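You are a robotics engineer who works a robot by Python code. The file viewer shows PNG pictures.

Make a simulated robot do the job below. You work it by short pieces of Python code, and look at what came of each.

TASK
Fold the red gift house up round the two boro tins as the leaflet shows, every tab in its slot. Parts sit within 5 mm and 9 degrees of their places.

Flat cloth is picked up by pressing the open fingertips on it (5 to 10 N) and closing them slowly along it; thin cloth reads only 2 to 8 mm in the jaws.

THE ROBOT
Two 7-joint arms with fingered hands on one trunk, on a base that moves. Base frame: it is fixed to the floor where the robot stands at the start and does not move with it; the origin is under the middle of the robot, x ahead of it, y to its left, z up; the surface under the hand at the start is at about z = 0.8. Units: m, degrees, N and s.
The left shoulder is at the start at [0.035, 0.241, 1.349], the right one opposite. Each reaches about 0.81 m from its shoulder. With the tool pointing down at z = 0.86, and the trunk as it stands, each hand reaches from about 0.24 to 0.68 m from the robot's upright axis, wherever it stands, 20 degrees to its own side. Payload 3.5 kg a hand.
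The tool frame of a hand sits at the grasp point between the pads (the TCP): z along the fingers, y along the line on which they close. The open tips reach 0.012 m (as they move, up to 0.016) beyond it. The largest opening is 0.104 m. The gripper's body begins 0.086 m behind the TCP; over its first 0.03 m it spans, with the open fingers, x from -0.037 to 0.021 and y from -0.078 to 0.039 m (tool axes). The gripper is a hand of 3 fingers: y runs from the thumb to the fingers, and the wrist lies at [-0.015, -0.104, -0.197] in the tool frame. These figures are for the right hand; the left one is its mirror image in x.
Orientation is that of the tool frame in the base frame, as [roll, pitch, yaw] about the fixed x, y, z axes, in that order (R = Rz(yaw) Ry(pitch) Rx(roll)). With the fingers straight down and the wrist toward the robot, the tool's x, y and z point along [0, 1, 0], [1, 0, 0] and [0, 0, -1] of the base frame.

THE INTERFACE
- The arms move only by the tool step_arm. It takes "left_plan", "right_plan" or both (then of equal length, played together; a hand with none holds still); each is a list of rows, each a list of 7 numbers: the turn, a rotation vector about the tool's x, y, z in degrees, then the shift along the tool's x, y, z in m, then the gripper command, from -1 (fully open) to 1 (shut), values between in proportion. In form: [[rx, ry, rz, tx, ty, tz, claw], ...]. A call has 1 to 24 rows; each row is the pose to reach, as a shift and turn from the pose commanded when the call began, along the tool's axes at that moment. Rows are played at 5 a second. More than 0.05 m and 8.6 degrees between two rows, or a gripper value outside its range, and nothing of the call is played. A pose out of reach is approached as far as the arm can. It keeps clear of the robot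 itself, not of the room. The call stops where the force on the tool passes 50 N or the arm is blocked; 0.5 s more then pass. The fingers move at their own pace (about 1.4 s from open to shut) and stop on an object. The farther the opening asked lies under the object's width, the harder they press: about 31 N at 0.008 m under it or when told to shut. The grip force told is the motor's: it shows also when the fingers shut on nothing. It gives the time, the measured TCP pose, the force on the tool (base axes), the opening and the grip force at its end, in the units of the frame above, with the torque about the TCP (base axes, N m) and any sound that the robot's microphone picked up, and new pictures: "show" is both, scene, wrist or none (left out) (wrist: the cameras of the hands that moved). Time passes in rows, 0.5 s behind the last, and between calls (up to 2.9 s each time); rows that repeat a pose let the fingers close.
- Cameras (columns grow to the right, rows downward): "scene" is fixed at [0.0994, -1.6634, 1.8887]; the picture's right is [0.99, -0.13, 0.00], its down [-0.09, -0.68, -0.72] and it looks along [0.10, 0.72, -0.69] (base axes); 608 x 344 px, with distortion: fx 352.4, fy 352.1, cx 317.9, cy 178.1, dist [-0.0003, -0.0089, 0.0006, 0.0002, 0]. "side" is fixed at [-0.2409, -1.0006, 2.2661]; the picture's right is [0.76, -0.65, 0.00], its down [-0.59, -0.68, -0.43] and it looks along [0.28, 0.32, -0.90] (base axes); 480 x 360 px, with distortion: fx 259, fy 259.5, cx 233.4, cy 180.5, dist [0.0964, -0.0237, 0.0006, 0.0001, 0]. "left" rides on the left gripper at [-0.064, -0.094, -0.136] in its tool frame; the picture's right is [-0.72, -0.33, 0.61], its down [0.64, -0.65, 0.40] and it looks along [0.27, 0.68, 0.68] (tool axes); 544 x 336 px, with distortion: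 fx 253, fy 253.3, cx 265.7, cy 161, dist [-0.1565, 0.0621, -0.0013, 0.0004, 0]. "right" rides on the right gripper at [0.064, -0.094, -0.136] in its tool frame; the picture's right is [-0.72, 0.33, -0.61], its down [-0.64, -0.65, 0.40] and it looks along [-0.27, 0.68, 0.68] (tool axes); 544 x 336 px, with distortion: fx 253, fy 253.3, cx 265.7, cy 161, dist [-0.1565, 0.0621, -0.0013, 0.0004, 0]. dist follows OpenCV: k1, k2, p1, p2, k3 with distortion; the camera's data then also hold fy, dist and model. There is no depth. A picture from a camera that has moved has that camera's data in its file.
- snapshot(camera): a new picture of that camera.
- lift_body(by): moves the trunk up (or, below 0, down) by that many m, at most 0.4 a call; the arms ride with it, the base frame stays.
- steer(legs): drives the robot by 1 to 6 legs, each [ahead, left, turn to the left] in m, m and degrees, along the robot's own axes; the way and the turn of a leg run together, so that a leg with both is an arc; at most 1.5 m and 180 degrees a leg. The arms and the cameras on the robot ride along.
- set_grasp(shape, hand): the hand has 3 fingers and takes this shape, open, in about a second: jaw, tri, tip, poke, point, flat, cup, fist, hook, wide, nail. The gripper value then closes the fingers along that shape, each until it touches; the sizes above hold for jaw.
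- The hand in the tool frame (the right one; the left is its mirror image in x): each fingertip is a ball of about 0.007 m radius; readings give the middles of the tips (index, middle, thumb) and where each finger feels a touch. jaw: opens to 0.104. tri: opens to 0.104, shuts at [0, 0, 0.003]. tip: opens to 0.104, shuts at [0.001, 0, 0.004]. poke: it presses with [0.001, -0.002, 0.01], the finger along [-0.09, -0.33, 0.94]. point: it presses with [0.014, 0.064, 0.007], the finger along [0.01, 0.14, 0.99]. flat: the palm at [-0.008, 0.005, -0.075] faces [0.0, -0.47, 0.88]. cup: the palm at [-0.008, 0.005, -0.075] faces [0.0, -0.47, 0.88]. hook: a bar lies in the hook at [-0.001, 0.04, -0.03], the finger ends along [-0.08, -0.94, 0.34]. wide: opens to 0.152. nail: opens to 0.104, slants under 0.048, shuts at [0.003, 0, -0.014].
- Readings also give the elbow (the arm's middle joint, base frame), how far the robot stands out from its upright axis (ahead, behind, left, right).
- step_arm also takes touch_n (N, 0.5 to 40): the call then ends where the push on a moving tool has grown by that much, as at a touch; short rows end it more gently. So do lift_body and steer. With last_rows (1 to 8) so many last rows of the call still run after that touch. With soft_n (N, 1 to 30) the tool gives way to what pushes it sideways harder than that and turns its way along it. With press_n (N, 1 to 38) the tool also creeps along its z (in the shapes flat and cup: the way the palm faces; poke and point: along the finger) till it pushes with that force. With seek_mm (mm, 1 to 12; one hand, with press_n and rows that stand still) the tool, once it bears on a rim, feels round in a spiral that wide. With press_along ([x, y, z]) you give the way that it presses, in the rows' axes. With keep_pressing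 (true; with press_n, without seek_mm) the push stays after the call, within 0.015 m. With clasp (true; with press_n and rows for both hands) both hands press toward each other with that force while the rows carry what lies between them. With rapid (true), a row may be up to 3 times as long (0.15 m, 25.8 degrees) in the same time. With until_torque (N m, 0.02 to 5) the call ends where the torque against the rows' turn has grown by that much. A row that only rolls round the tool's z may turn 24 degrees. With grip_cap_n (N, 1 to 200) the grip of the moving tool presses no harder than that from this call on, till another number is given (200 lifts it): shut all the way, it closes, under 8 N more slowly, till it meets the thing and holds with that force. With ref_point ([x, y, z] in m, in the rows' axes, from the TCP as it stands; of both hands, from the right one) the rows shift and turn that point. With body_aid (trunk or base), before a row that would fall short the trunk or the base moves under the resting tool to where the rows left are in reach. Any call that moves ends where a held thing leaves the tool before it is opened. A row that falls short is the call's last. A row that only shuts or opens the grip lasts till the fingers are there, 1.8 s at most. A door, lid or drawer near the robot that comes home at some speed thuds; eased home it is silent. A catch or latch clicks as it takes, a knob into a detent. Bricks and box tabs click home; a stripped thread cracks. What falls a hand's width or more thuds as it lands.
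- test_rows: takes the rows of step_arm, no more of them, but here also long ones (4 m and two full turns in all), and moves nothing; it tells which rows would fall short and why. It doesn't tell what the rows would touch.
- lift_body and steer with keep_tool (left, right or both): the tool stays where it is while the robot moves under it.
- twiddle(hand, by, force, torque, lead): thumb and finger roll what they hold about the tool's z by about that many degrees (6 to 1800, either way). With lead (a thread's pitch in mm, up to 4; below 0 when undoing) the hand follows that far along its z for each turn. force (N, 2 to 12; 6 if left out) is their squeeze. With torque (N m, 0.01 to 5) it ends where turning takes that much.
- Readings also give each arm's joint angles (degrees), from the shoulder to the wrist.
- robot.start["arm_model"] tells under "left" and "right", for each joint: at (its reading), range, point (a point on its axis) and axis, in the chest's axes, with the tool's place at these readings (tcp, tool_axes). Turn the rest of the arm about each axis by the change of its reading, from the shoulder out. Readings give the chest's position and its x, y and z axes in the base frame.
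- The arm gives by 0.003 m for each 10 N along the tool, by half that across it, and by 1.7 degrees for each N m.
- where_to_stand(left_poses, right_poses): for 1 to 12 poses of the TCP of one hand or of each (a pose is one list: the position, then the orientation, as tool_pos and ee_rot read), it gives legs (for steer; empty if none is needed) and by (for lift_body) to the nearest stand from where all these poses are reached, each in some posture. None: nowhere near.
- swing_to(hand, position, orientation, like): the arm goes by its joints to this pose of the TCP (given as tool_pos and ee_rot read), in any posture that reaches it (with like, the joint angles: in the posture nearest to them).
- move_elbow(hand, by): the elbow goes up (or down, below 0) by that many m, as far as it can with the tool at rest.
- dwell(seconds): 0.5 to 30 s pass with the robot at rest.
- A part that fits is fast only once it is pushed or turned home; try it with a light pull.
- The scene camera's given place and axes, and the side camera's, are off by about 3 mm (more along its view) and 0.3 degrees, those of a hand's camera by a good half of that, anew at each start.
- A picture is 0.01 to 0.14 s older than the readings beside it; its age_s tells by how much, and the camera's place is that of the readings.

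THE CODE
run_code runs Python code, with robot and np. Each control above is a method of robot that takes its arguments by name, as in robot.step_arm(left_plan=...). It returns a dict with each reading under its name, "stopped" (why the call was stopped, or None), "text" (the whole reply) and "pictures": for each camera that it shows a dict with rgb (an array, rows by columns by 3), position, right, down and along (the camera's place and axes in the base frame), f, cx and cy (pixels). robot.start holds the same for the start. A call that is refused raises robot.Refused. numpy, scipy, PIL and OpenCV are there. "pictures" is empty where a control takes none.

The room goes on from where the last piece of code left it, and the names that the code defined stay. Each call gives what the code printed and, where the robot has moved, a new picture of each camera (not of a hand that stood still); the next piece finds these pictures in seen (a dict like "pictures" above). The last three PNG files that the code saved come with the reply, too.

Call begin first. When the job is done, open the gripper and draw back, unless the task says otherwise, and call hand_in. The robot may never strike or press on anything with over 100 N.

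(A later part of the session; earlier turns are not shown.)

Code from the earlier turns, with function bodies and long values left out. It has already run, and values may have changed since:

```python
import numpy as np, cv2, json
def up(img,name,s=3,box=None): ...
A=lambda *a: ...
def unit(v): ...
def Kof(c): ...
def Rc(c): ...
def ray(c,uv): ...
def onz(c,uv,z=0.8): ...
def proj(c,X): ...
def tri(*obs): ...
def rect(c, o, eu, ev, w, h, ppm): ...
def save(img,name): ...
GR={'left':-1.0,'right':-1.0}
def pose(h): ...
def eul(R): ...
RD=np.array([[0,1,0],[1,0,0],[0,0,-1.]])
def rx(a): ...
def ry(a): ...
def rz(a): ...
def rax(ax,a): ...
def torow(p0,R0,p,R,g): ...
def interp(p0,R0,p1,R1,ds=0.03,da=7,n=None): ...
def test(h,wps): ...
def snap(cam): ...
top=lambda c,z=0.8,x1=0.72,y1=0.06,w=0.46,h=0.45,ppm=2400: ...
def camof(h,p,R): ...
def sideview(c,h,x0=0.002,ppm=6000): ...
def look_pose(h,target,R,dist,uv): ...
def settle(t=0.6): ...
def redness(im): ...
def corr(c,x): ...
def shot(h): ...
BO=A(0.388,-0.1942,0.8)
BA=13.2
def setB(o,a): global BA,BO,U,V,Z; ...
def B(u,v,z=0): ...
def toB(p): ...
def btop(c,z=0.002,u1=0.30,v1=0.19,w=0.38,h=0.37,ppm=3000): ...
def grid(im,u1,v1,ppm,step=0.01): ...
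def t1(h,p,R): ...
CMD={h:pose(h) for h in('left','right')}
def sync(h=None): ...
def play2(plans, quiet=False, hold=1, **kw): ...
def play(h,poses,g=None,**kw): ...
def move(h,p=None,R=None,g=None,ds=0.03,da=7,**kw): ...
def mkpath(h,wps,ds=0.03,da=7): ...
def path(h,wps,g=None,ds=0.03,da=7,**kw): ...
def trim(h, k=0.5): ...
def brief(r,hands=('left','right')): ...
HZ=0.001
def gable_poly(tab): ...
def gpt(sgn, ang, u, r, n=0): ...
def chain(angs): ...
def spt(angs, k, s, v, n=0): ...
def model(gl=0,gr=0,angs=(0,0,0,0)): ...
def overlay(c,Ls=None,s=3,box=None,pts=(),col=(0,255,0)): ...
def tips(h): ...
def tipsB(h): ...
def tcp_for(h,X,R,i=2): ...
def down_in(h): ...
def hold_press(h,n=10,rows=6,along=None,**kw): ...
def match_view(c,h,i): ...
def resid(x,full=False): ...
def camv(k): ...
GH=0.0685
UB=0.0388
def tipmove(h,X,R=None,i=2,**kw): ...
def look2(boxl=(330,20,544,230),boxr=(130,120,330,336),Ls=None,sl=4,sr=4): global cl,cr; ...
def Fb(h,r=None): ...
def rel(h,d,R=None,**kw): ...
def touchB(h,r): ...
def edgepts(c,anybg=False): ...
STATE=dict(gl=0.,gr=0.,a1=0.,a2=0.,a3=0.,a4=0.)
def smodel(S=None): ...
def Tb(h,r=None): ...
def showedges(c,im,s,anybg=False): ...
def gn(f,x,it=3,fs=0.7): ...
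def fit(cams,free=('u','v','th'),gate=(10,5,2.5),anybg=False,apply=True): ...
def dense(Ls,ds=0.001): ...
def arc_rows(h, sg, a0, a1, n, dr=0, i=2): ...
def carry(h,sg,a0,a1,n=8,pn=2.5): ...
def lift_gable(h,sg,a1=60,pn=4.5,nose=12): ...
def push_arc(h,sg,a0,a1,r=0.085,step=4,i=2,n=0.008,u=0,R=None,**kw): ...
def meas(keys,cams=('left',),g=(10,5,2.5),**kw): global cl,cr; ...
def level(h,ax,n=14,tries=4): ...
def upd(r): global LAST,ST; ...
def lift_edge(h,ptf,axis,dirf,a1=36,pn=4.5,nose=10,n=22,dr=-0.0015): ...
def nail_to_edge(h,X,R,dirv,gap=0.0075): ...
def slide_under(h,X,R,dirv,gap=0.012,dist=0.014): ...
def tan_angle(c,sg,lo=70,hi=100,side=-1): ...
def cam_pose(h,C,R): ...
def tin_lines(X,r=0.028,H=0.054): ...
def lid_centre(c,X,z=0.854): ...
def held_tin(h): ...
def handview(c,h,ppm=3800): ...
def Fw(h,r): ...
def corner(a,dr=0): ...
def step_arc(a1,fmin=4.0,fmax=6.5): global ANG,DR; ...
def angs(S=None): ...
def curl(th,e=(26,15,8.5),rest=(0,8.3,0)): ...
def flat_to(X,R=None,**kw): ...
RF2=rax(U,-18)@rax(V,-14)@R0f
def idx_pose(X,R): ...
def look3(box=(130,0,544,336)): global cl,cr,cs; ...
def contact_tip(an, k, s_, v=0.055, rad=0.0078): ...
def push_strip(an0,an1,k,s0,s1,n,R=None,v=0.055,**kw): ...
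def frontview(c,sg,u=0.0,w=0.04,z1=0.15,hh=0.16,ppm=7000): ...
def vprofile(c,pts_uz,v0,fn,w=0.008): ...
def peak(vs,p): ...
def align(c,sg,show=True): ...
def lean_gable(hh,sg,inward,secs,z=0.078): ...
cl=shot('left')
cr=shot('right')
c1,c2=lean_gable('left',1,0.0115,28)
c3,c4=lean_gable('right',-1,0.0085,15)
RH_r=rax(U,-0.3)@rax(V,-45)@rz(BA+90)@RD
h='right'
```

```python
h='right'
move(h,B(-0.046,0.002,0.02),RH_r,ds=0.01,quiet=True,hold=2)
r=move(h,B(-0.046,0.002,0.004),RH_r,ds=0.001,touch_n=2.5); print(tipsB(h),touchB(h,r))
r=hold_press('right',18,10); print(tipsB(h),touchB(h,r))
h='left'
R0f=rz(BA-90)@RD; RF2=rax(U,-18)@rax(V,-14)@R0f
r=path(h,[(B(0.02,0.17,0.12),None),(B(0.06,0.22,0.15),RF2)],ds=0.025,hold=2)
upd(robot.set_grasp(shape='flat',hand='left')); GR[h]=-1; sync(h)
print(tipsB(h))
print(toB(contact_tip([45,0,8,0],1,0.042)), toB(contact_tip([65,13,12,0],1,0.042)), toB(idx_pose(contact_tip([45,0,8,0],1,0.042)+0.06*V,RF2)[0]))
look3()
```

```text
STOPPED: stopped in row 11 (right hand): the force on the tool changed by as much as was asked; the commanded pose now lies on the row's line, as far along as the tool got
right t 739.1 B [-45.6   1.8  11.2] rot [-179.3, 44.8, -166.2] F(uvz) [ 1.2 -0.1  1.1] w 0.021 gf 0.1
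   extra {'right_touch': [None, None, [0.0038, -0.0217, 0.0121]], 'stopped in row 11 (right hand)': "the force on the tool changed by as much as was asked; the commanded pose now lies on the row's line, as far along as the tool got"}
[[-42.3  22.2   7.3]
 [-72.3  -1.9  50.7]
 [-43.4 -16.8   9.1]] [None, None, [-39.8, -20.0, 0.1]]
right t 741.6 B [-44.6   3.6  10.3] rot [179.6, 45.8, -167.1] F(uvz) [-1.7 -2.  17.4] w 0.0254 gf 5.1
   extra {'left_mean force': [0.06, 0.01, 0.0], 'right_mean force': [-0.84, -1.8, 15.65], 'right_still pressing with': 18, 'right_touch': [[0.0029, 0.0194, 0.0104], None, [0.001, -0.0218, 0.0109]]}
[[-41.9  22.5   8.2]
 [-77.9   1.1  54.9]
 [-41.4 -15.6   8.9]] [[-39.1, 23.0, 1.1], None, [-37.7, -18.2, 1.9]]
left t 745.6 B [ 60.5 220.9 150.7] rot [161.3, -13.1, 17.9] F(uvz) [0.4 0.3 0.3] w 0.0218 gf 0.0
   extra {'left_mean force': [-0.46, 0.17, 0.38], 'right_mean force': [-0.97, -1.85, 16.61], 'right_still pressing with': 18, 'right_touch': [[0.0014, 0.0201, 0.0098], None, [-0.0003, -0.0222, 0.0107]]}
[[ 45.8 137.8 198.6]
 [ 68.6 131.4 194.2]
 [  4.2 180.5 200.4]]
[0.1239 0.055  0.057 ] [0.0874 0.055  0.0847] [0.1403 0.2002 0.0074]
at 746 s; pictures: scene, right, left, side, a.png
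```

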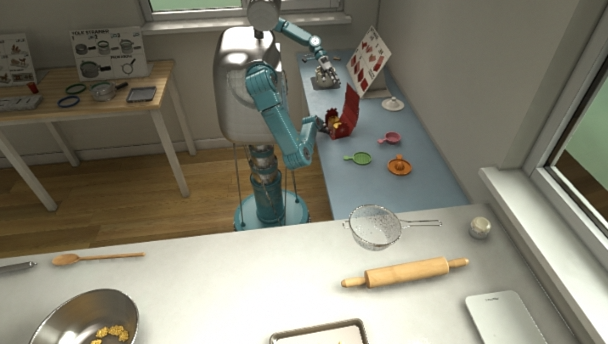

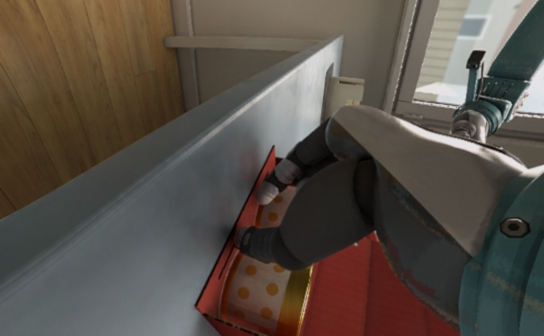

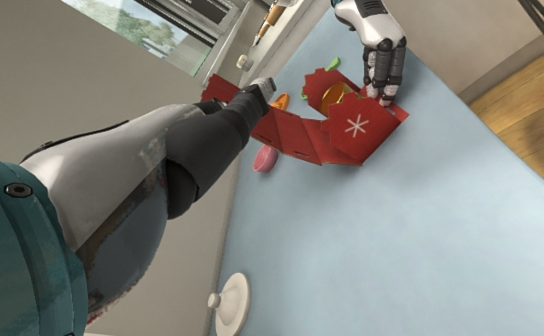

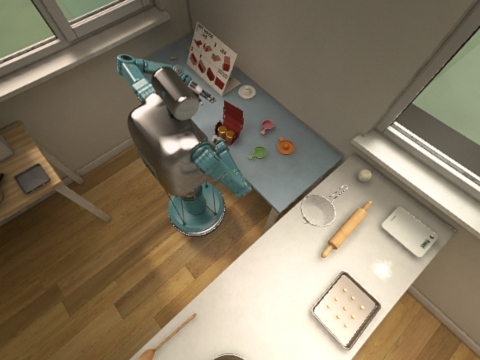

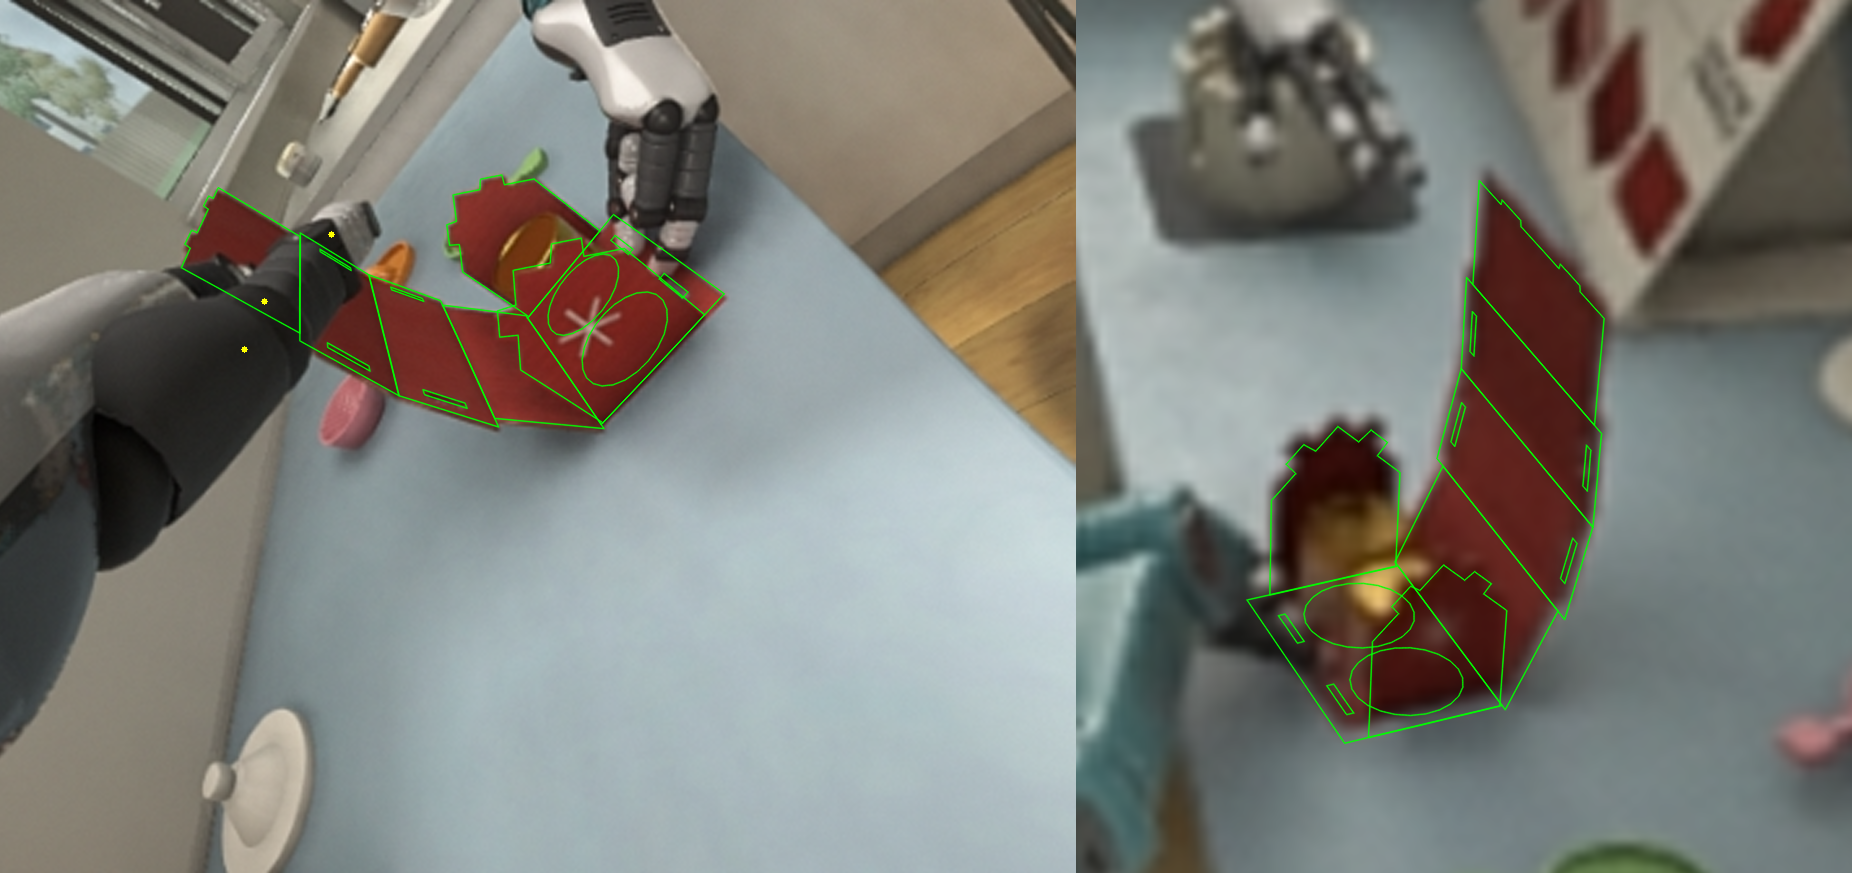

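```python
h='left'
X0=contact_tip([55,12,12,0],1,0.042)
print(toB(X0), toB(idx_pose(X0,RF2)[0]))
r=path(h,[idx_pose(X0+0.06*V+0.04*Z,RF2),idx_pose(X0+0.06*V,RF2),idx_pose(X0,RF2)],ds=0.02,hold=2); print(tipsB(h))
push_strip([55,12,12,0],[75,14,12,0],1,0.042,0.042,8,R=RF2)
push_strip([75,14,12,0],[90,15,12,0],1,0.042,0.042,8,R=RF2)
STATE.update(a1=90.,a2=15.)
look3()
```

```text
[0.104  0.055  0.0754] [0.1204 0.1402 0.0258]
left t 749.9 B [119.5 139.6  24.5] rot [161.8, -13.2, 17.8] F(uvz) [-0.3 -0.   0.6] w 0.0 gf 0.1
   extra {'left_mean force': [0.04, -0.08, -0.29], 'right_mean force': [-0.52, -1.89, 17.12], 'right_still pressing with': 18, 'right_touch': [[0.0019, 0.0202, 0.0099], None, [0.0, -0.0218, 0.0116]]}
[[101.9  54.6  73.8]
 [125.9  45.   76. ]
 [ 69.7  96.6  75.5]]
[75, 14, 12, 0] None [66.4 55.2 90.1] [0.3 0.1 0.1] [] R [-1.  -1.6 17.1]
[90, 15, 12, 0] None [39.5 54.7 97.3] [ 0.3  0.  -0.3] [[27.8, 78.9, 109.6], None, None] R [-0.9 -1.4 17.1]
at 755 s; pictures: scene, left, side, a.png
```

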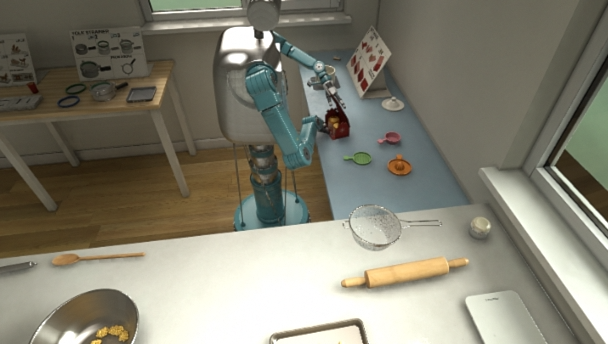

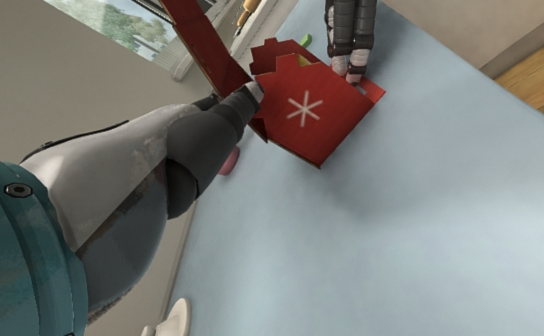

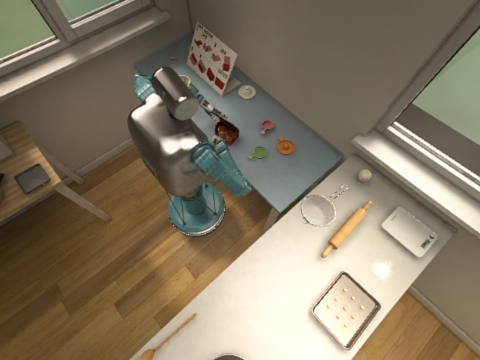

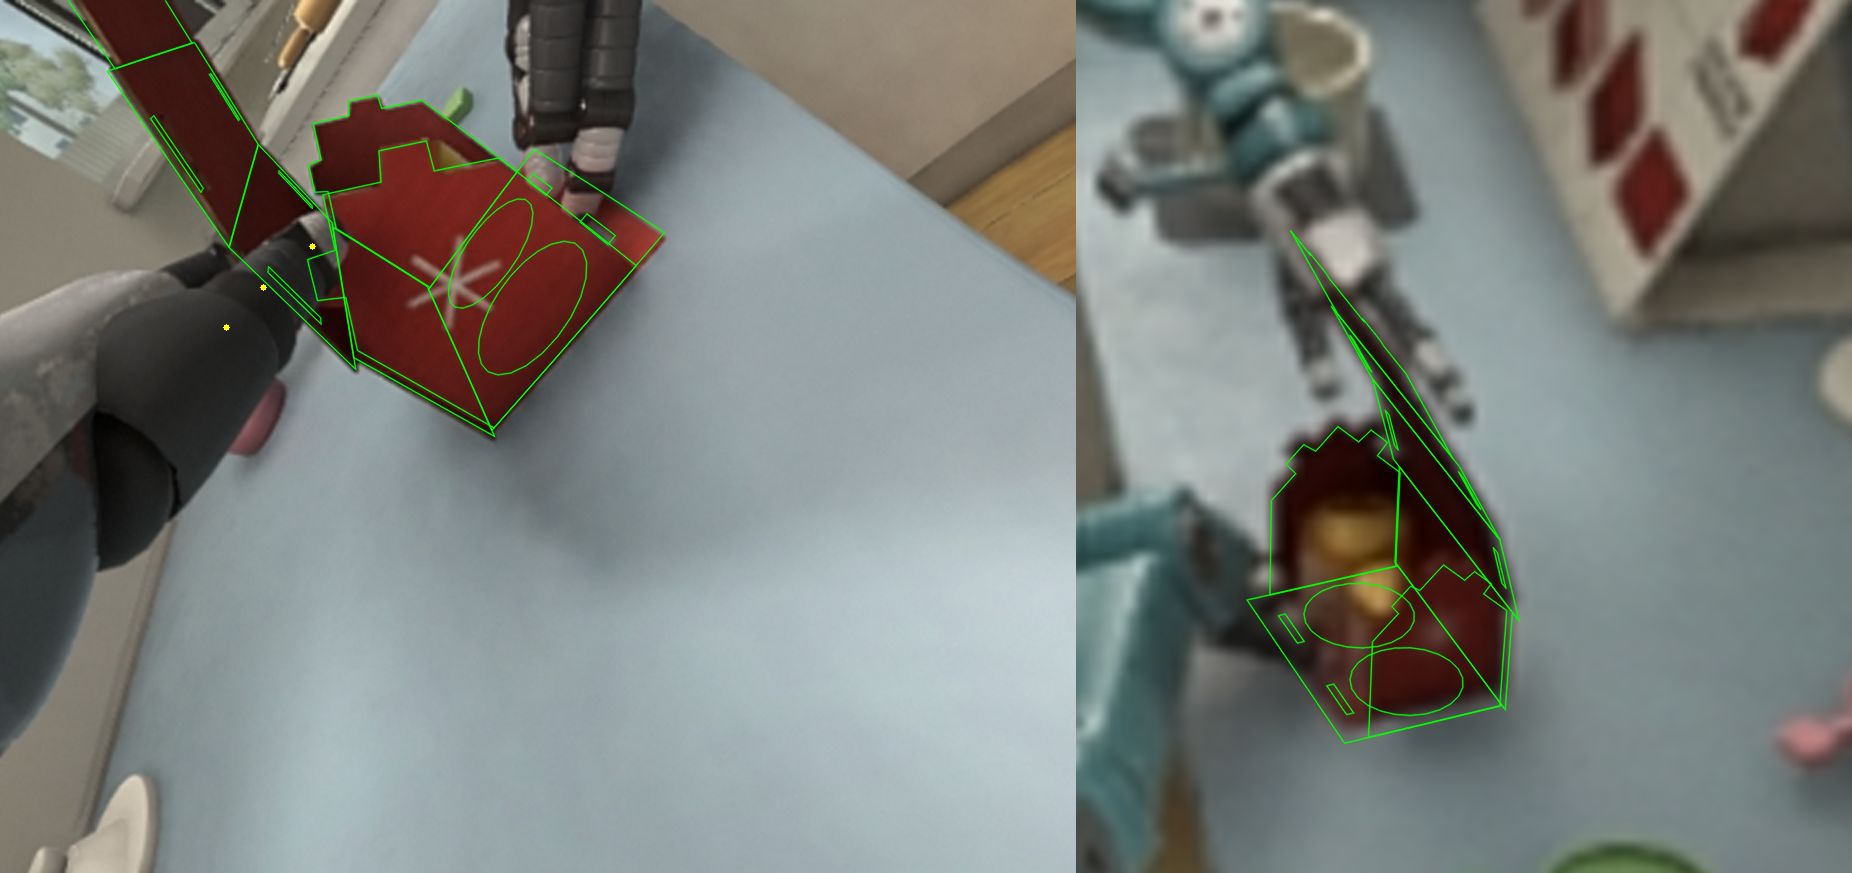

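```python
push_strip([90,15,12,0],[90,23,12,0],1,0.042,0.045,5,R=RF2,touch_n=4)
STATE.update(a1=90.,a2=23.); cl0=shot('left')
push_strip([90,23,12,0],[90,31,12,0],1,0.045,0.046,6,R=RF2,touch_n=4)
STATE.update(a1=90.,a2=31.)
look3()
```

```text
[90, 23, 12, 0] None [ 31.6  55.2 104.1] [ 1.  -0.3  0.3] [[22.5, 75.6, 106.7], None, None] R [-1.5 -1.6 17.4]
[90, 31, 12, 0] None [ 21.6  54.2 109.6] [1.3 0.1 1. ] [[15.0, 55.7, 107.3], None, None] R [-1.2 -1.3 17.1]
at 759 s; pictures: scene, left, side, a.png
```

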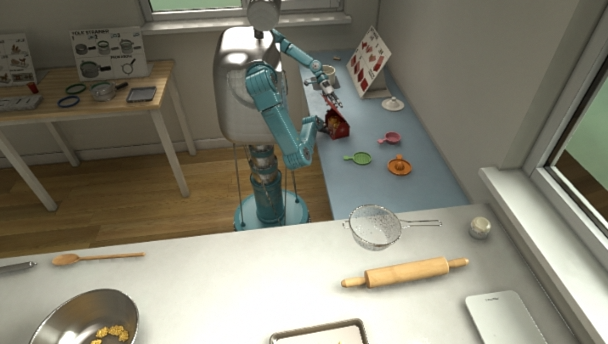

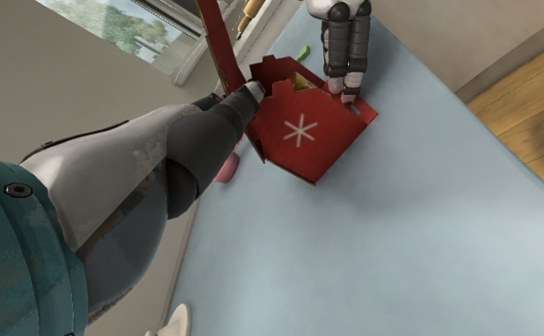

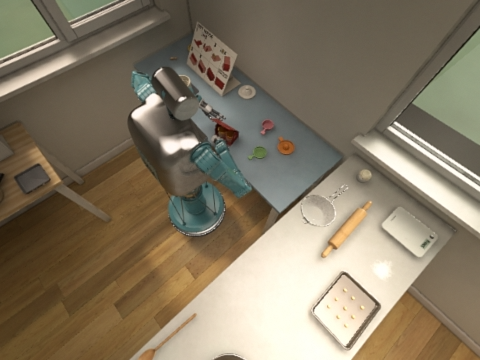

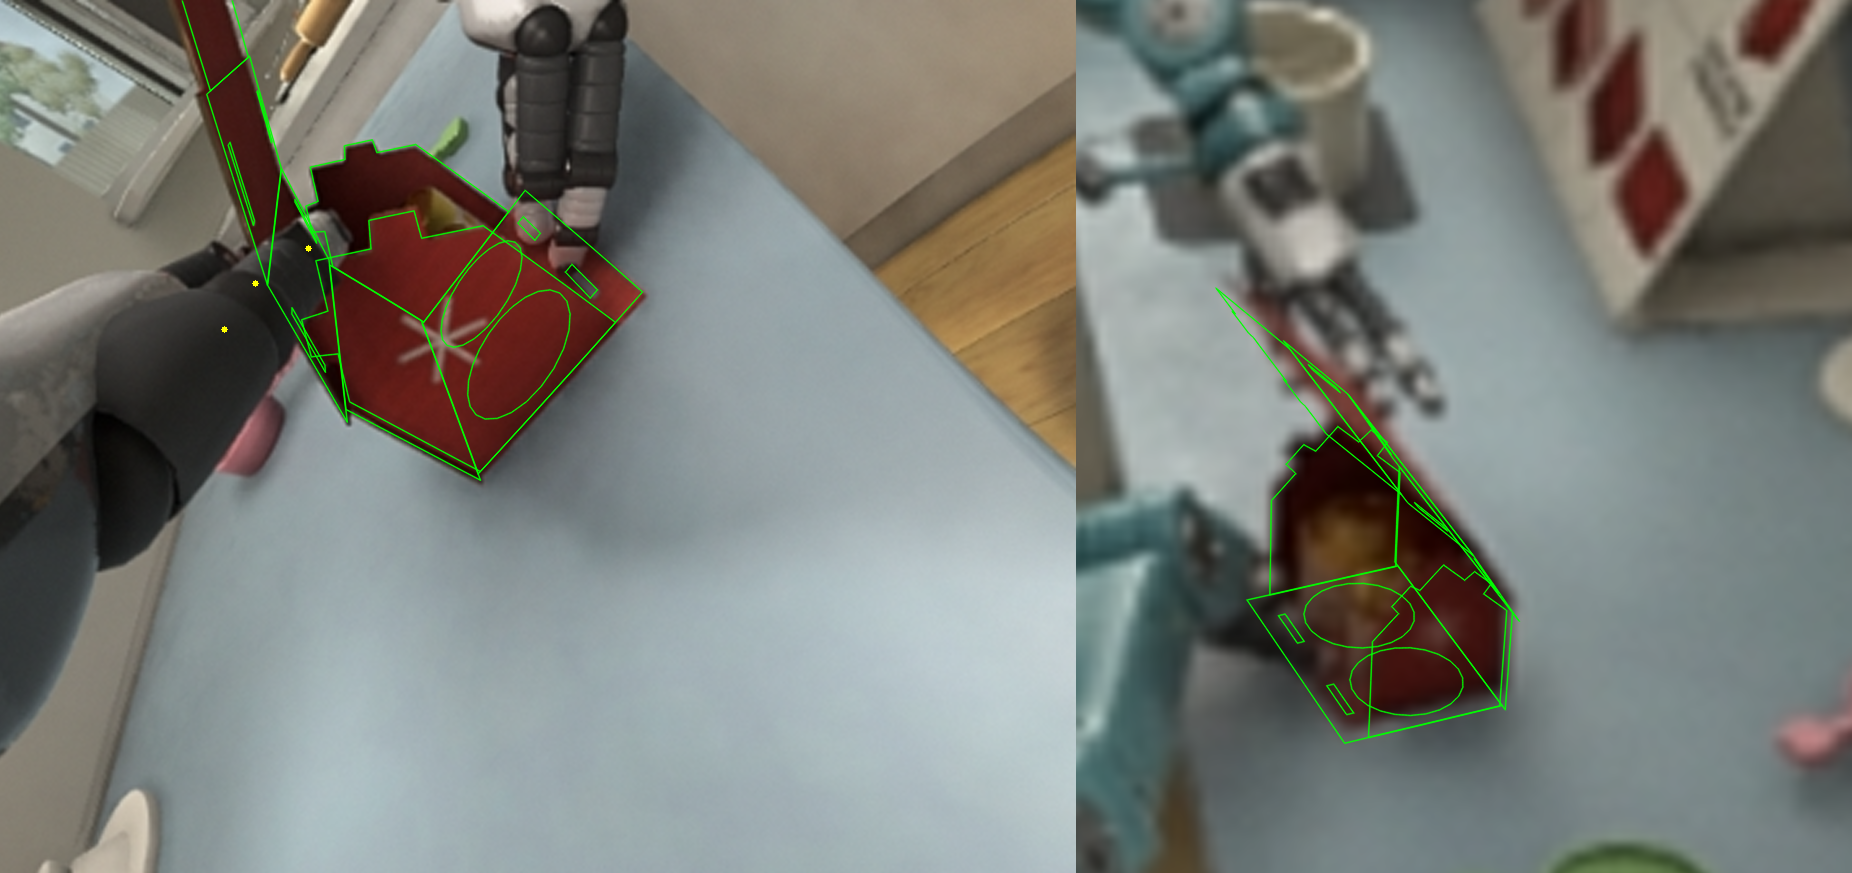

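```python
r=push_strip([90,31,12,0],[90,39,12,0],1,0.046,0.046,6,R=RF2,touch_n=4)
if not r['stopped']:
    r=push_strip([90,39,12,0],[90,46,12,0],1,0.046,0.046,6,R=RF2,touch_n=4)
print(r['text'][:1500])
STATE.update(a1=90.,a2=45.)
look3()
```

```text
[90, 39, 12, 0] None [ 15.7  54.8 103.1] [ 1.3 -0.9  1.5] [[11.9, 54.7, 98.8], None, None] R [-1.  -1.  16.8]
[90, 46, 12, 0] None [10.  54.7 99.8] [1.4 0.3 0.8] [[6.2, 54.7, 96.7], None, None] R [-1.3 -1.5 17.2]
time: 763.4
left_tool_pos: [0.3861, -0.0506, 0.8508]
left_ee_rot: [161.6, -13.0, 18.1]
left_contact_force: [2.4, 0.3, 0.8]
left_mean force: [1.27, 0.66, 0.77]
left_wrist_torque: [-0.11, 0.06, 0.16]
left_gripper_width: 0.0959
left_grip_force: 0.0
left_shape: flat
left_fingertips: [[-0.0125, 0.0965, -0.0239], [0.0112, 0.1057, -0.0182], [-0.0398, 0.0565, -0.0464]]
left_touch: [[-0.0169, 0.0955, -0.022], -, -]
left_joint angles: [18.8, 66.0, -49.8, 112.2, 100.6, -22.2, -72.3]
left_elbow: [0.1153, 0.2549, 1.1157]
right_tool_pos: [0.3482, -0.2003, 0.8102]
right_ee_rot: [179.6, 45.7, -167.0]
right_contact_force: [-0.2, -1.4, 17.3]
right_mean force: [-0.86, -1.79, 17.25]
right_still pressing with: 18
right_wrist_torque: [0.2, -0.07, -0.03]
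right_gripper_width: 0.0249
right_grip_force: 5.5
right_shape: tip
right_fingertips: [[-0.0002, 0.0189, 0.0034], [-0.0084, -0.002, -0.0585], [-0.0013, -0.0188, 0.0035]]
right_touch: [[0.0018, 0.0187, 0.0107], -, [0.0002, -0.0214, 0.0117]]
right_joint angles: [27.3, 25.6, -76.5, 108.6, 6.0, -35.3, -33.5]
right_elbow: [0.1589, -0.5995, 0.9888]
left joints allow a turn about the tool's z of: [230.0, -10.0]
trunk travel left (down, up): [-0.346, 0.408]
robot x, y, heading: [-0.0, -0.2476, -1.1]
stands out: [0.421, 0.24, 0.581, 0.408]
chest position: [0.0333, -0.2497, 1.2514]
chest axes: [[0.9954, -0.0215, -0.0931], [0.0216, 0.9998, 0.0002], [0.0931, -0.0022, 0.9957]]
at 763 s; pictures: scene, left, side, a.png
```

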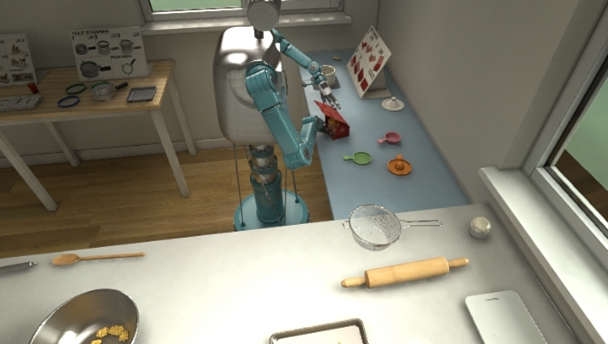

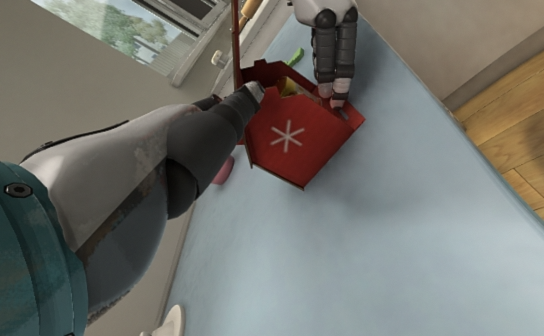

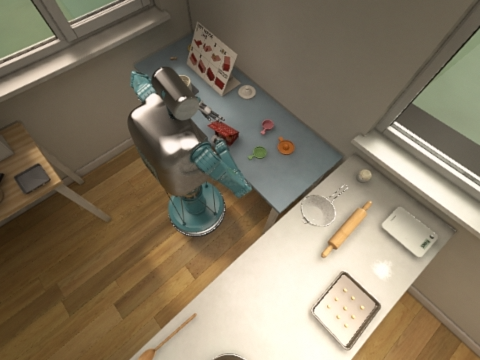

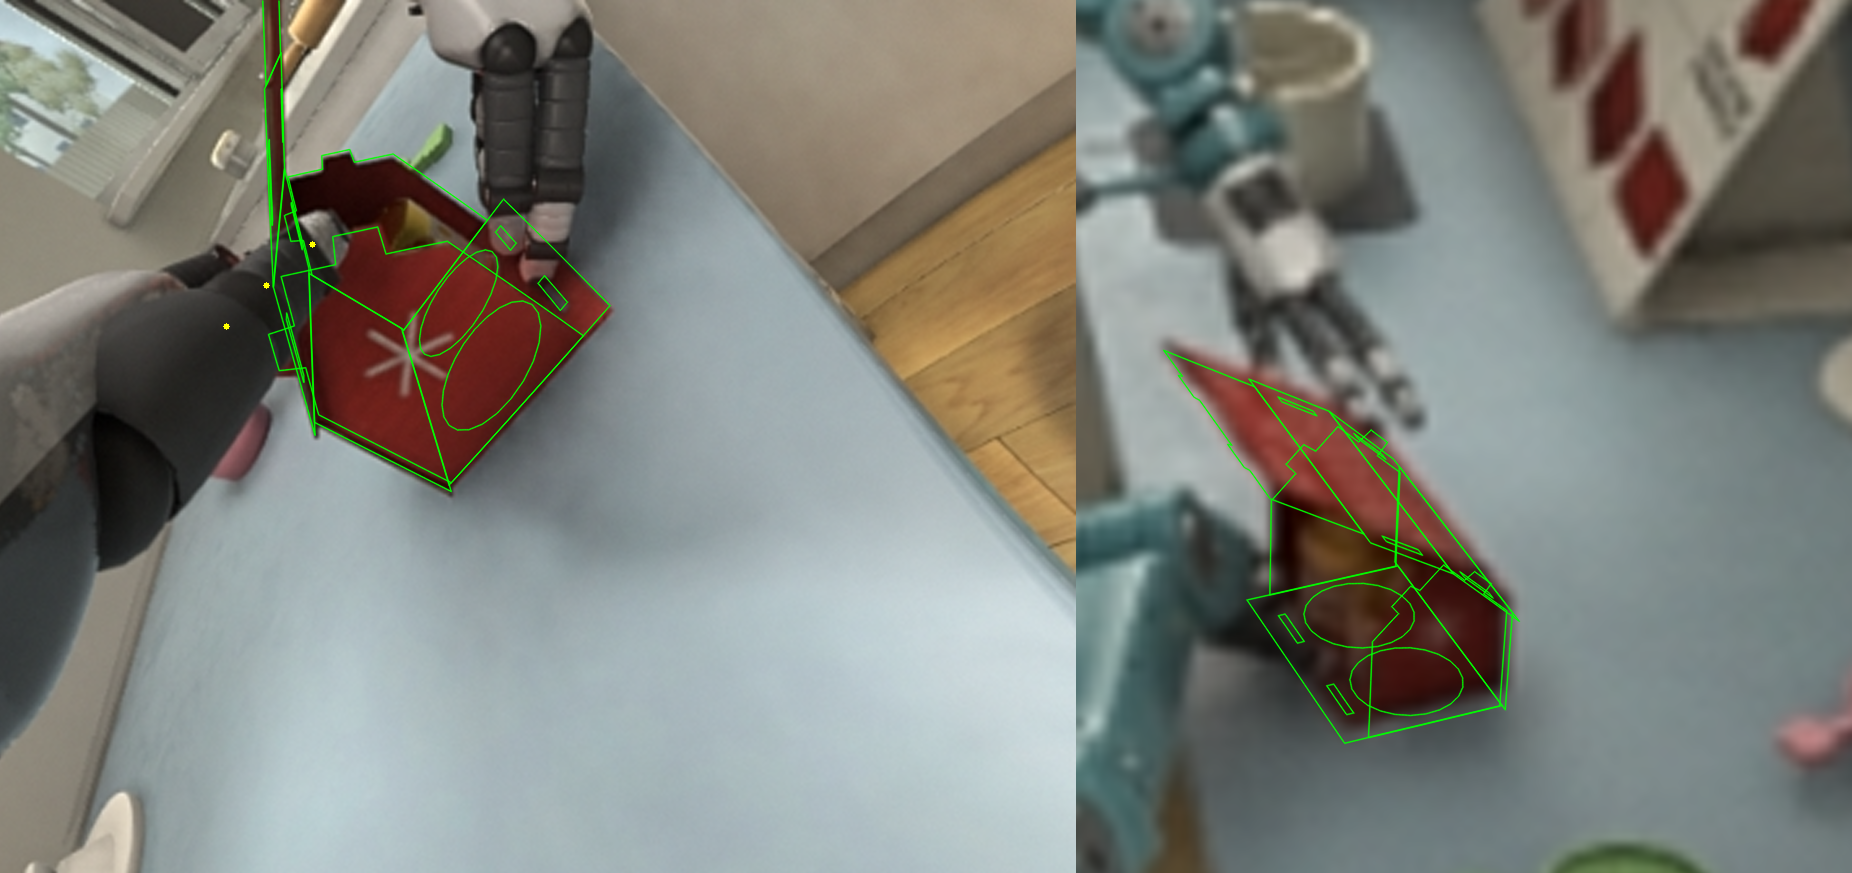

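```python
def snd(r):
    for ln in r['text'].split('\n'):
        if any(w in ln.lower() for w in('click','sound','thud','crack','heard')): print('  >>',ln)
for i in range(3):
    r=rel('left',(-0.0012,0,-0.0018),ds=0.001,touch_n=4,quiet=True,hold=3); print(r['stopped'],tipsB('left')[0],Fb('left',r),touchB('left',r),Fb('right',r)); snd(r)
    if r['stopped'] or np.linalg.norm(Fb('left',r))>6: break
look3()
```

```text
None [10.2 55.2 99.1] [1.7 0.8 1.2] [[6.5, 55.3, 96.7], None, None] [-1.1 -1.3 17. ]
None [10.3 56.  98.7] [ 2.9 -0.7  3.2] [[7.2, 55.1, 94.5], None, None] [-0.6 -0.8 16.7]
None [ 8.9 55.1 99.1] [ 4.3 -0.9  5.1] [[5.6, 55.0, 95.9], None, None] [-0.1 -0.4 16.5]
at 768 s; pictures: scene, left, side, a.png
```

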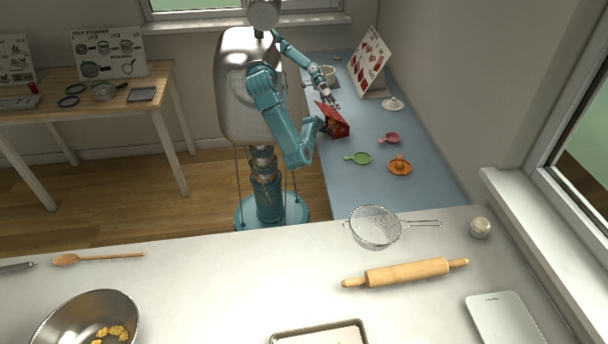

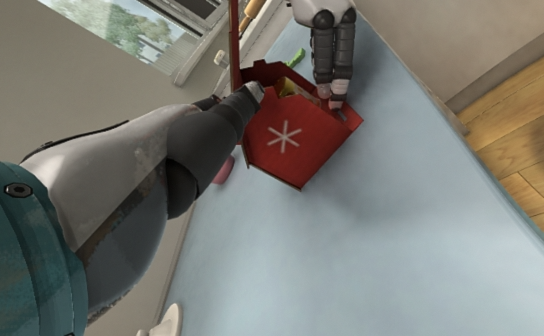

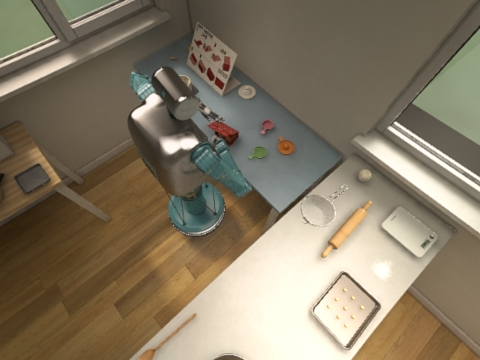

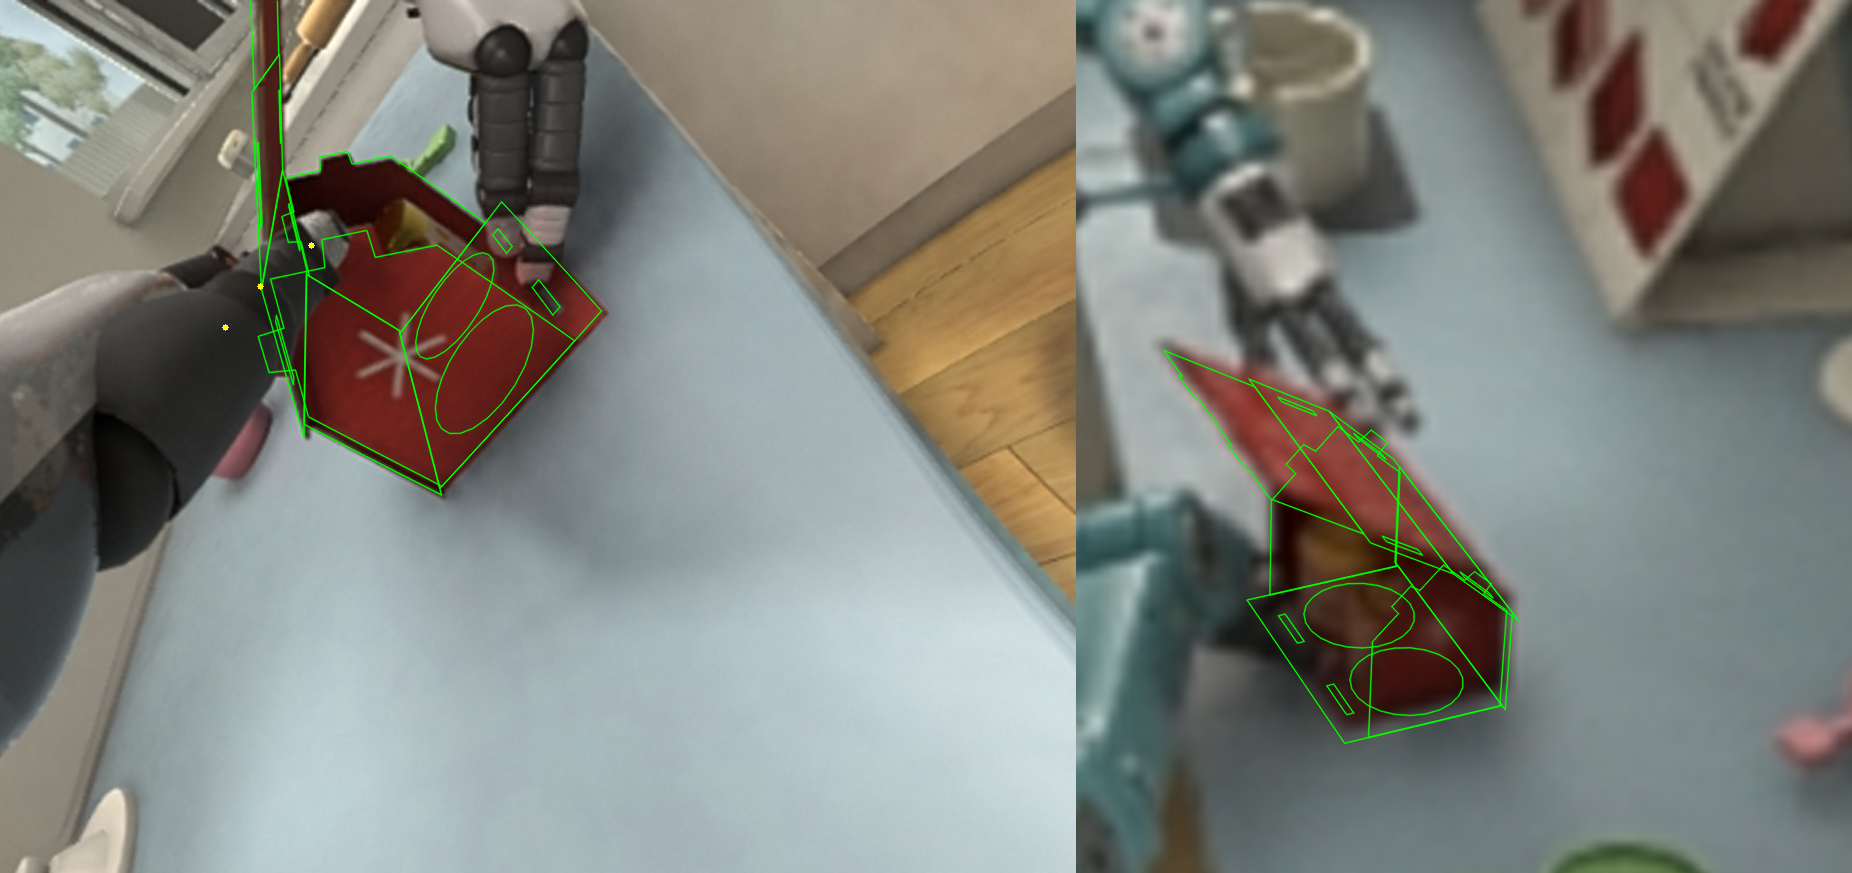

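```python
print([k for k in r.keys()])
for i in range(3):
    r=rel('left',(0.003,0,0.0035),ds=0.0015,quiet=True,hold=3); print(r['stopped'],tipsB('left')[0],Fb('left',r),touchB('left',r),Fb('right',r)); snd(r)
look3()
```

```text
['stopped', 'text', 'time', 'left_tool_pos', 'left_ee_rot', 'left_contact_force', 'left_mean force', 'left_wrist_torque', 'left_gripper_width', 'left_grip_force', 'left_shape', 'left_fingertips', 'left_touch', 'left_joint angles', 'left_elbow', 'right_tool_pos', 'right_ee_rot', 'right_contact_force', 'right_mean force', 'right_still pressing with', 'right_wrist_torque', 'right_gripper_width', 'right_grip_force', 'right_shape', 'right_fingertips', 'right_touch', 'right_joint angles', 'right_elbow', "left joints allow a turn about the tool's z of", 'trunk travel left (down, up)', 'robot x, y, heading', 'stands out', 'chest position', 'chest axes', 'pictures']
None [12.  53.  98.5] [ 2.5 -0.7  3.4] [[7.1, 54.1, 95.4], None, None] [-0.3 -0.9 17.7]
None [ 10.7  53.7 104.5] [ 0.8 -0.2  1. ] [[7.0, 55.2, 100.4], None, None] [-0.5 -1.6 18.7]
None [ 15.6  54.5 103.3] [ 0.4 -0.   0.2] [[10.7, 54.7, 100.2], None, None] [-0.8 -1.2 19.2]
at 774 s; pictures: scene, left, side, a.png
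```

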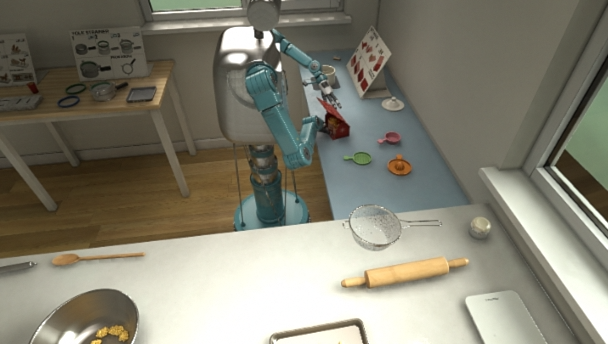

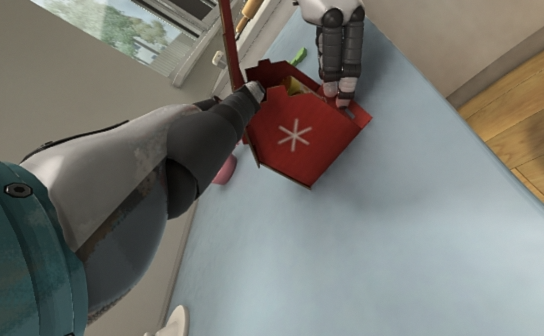

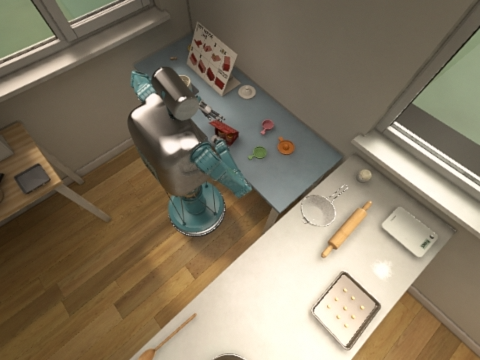

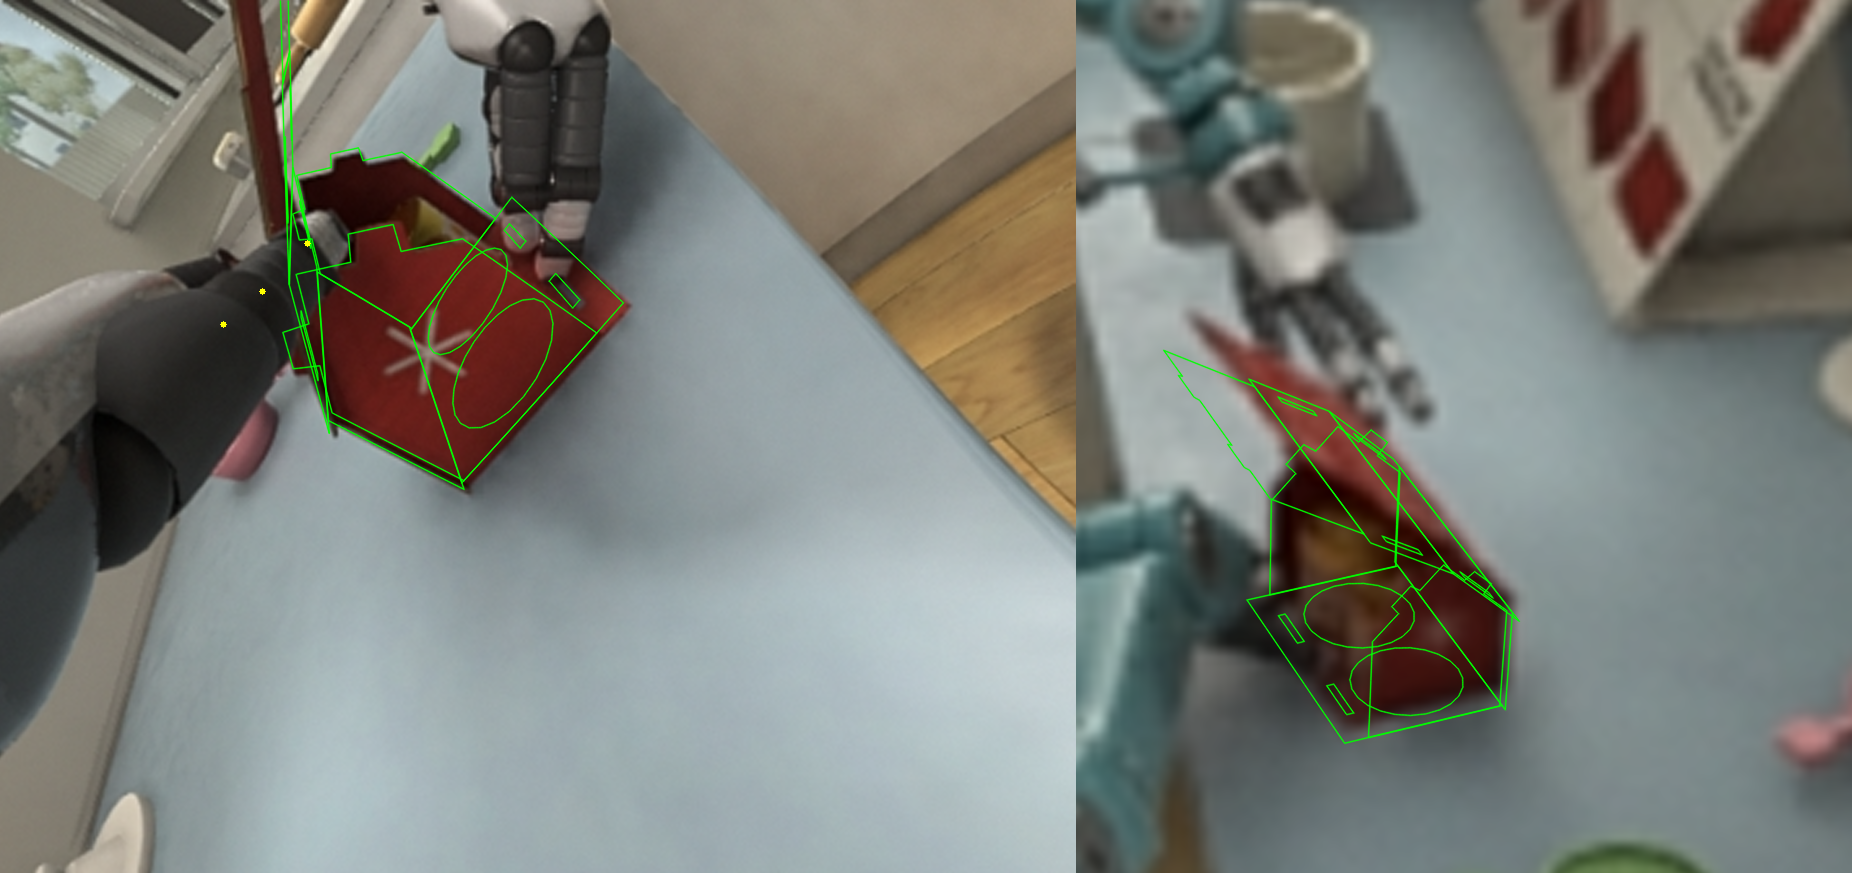

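```python
h='right'
print(HZ,UB,GH)
r=rel(h,(-0.004,0,0.015),ds=0.004,quiet=True,hold=2,grip_cap_n=25); sync(h); print(tipsB('left')[0],Fb('left',r),Fb('right',r))
r=rel(h,(-0.025,0,0.005),ds=0.01,quiet=True)
RT=rz(BA)@RD
for p,R in [(B(-0.075,-0.15,0.05),RH_r),(B(-0.03,-0.16,0.2),RT),(B(0.0,-0.02,0.2),RT),(B(0.0,-0.02,0.075),RT)]:
    print(t1(h,p,R))
look3()
```

```text
0.001 0.0388 0.0685
[ 14.4  55.1 104.9] [0.3 0.4 0.2] [-0.3 -0.2 -0.7]
right [ 0.355 -0.357  0.85 ] [-180.   45. -166.] every row is in reach
True
right [ 0.401 -0.356  1.   ] [180.   0. 104.] every row is in reach
True
right [ 0.397 -0.213  1.   ] [180.   0. 104.] every row is in reach
True
right [ 0.397 -0.213  0.875] [180.   0. 104.] every row is in reach
True
at 777 s; pictures: scene, right, left, side, a.png
```

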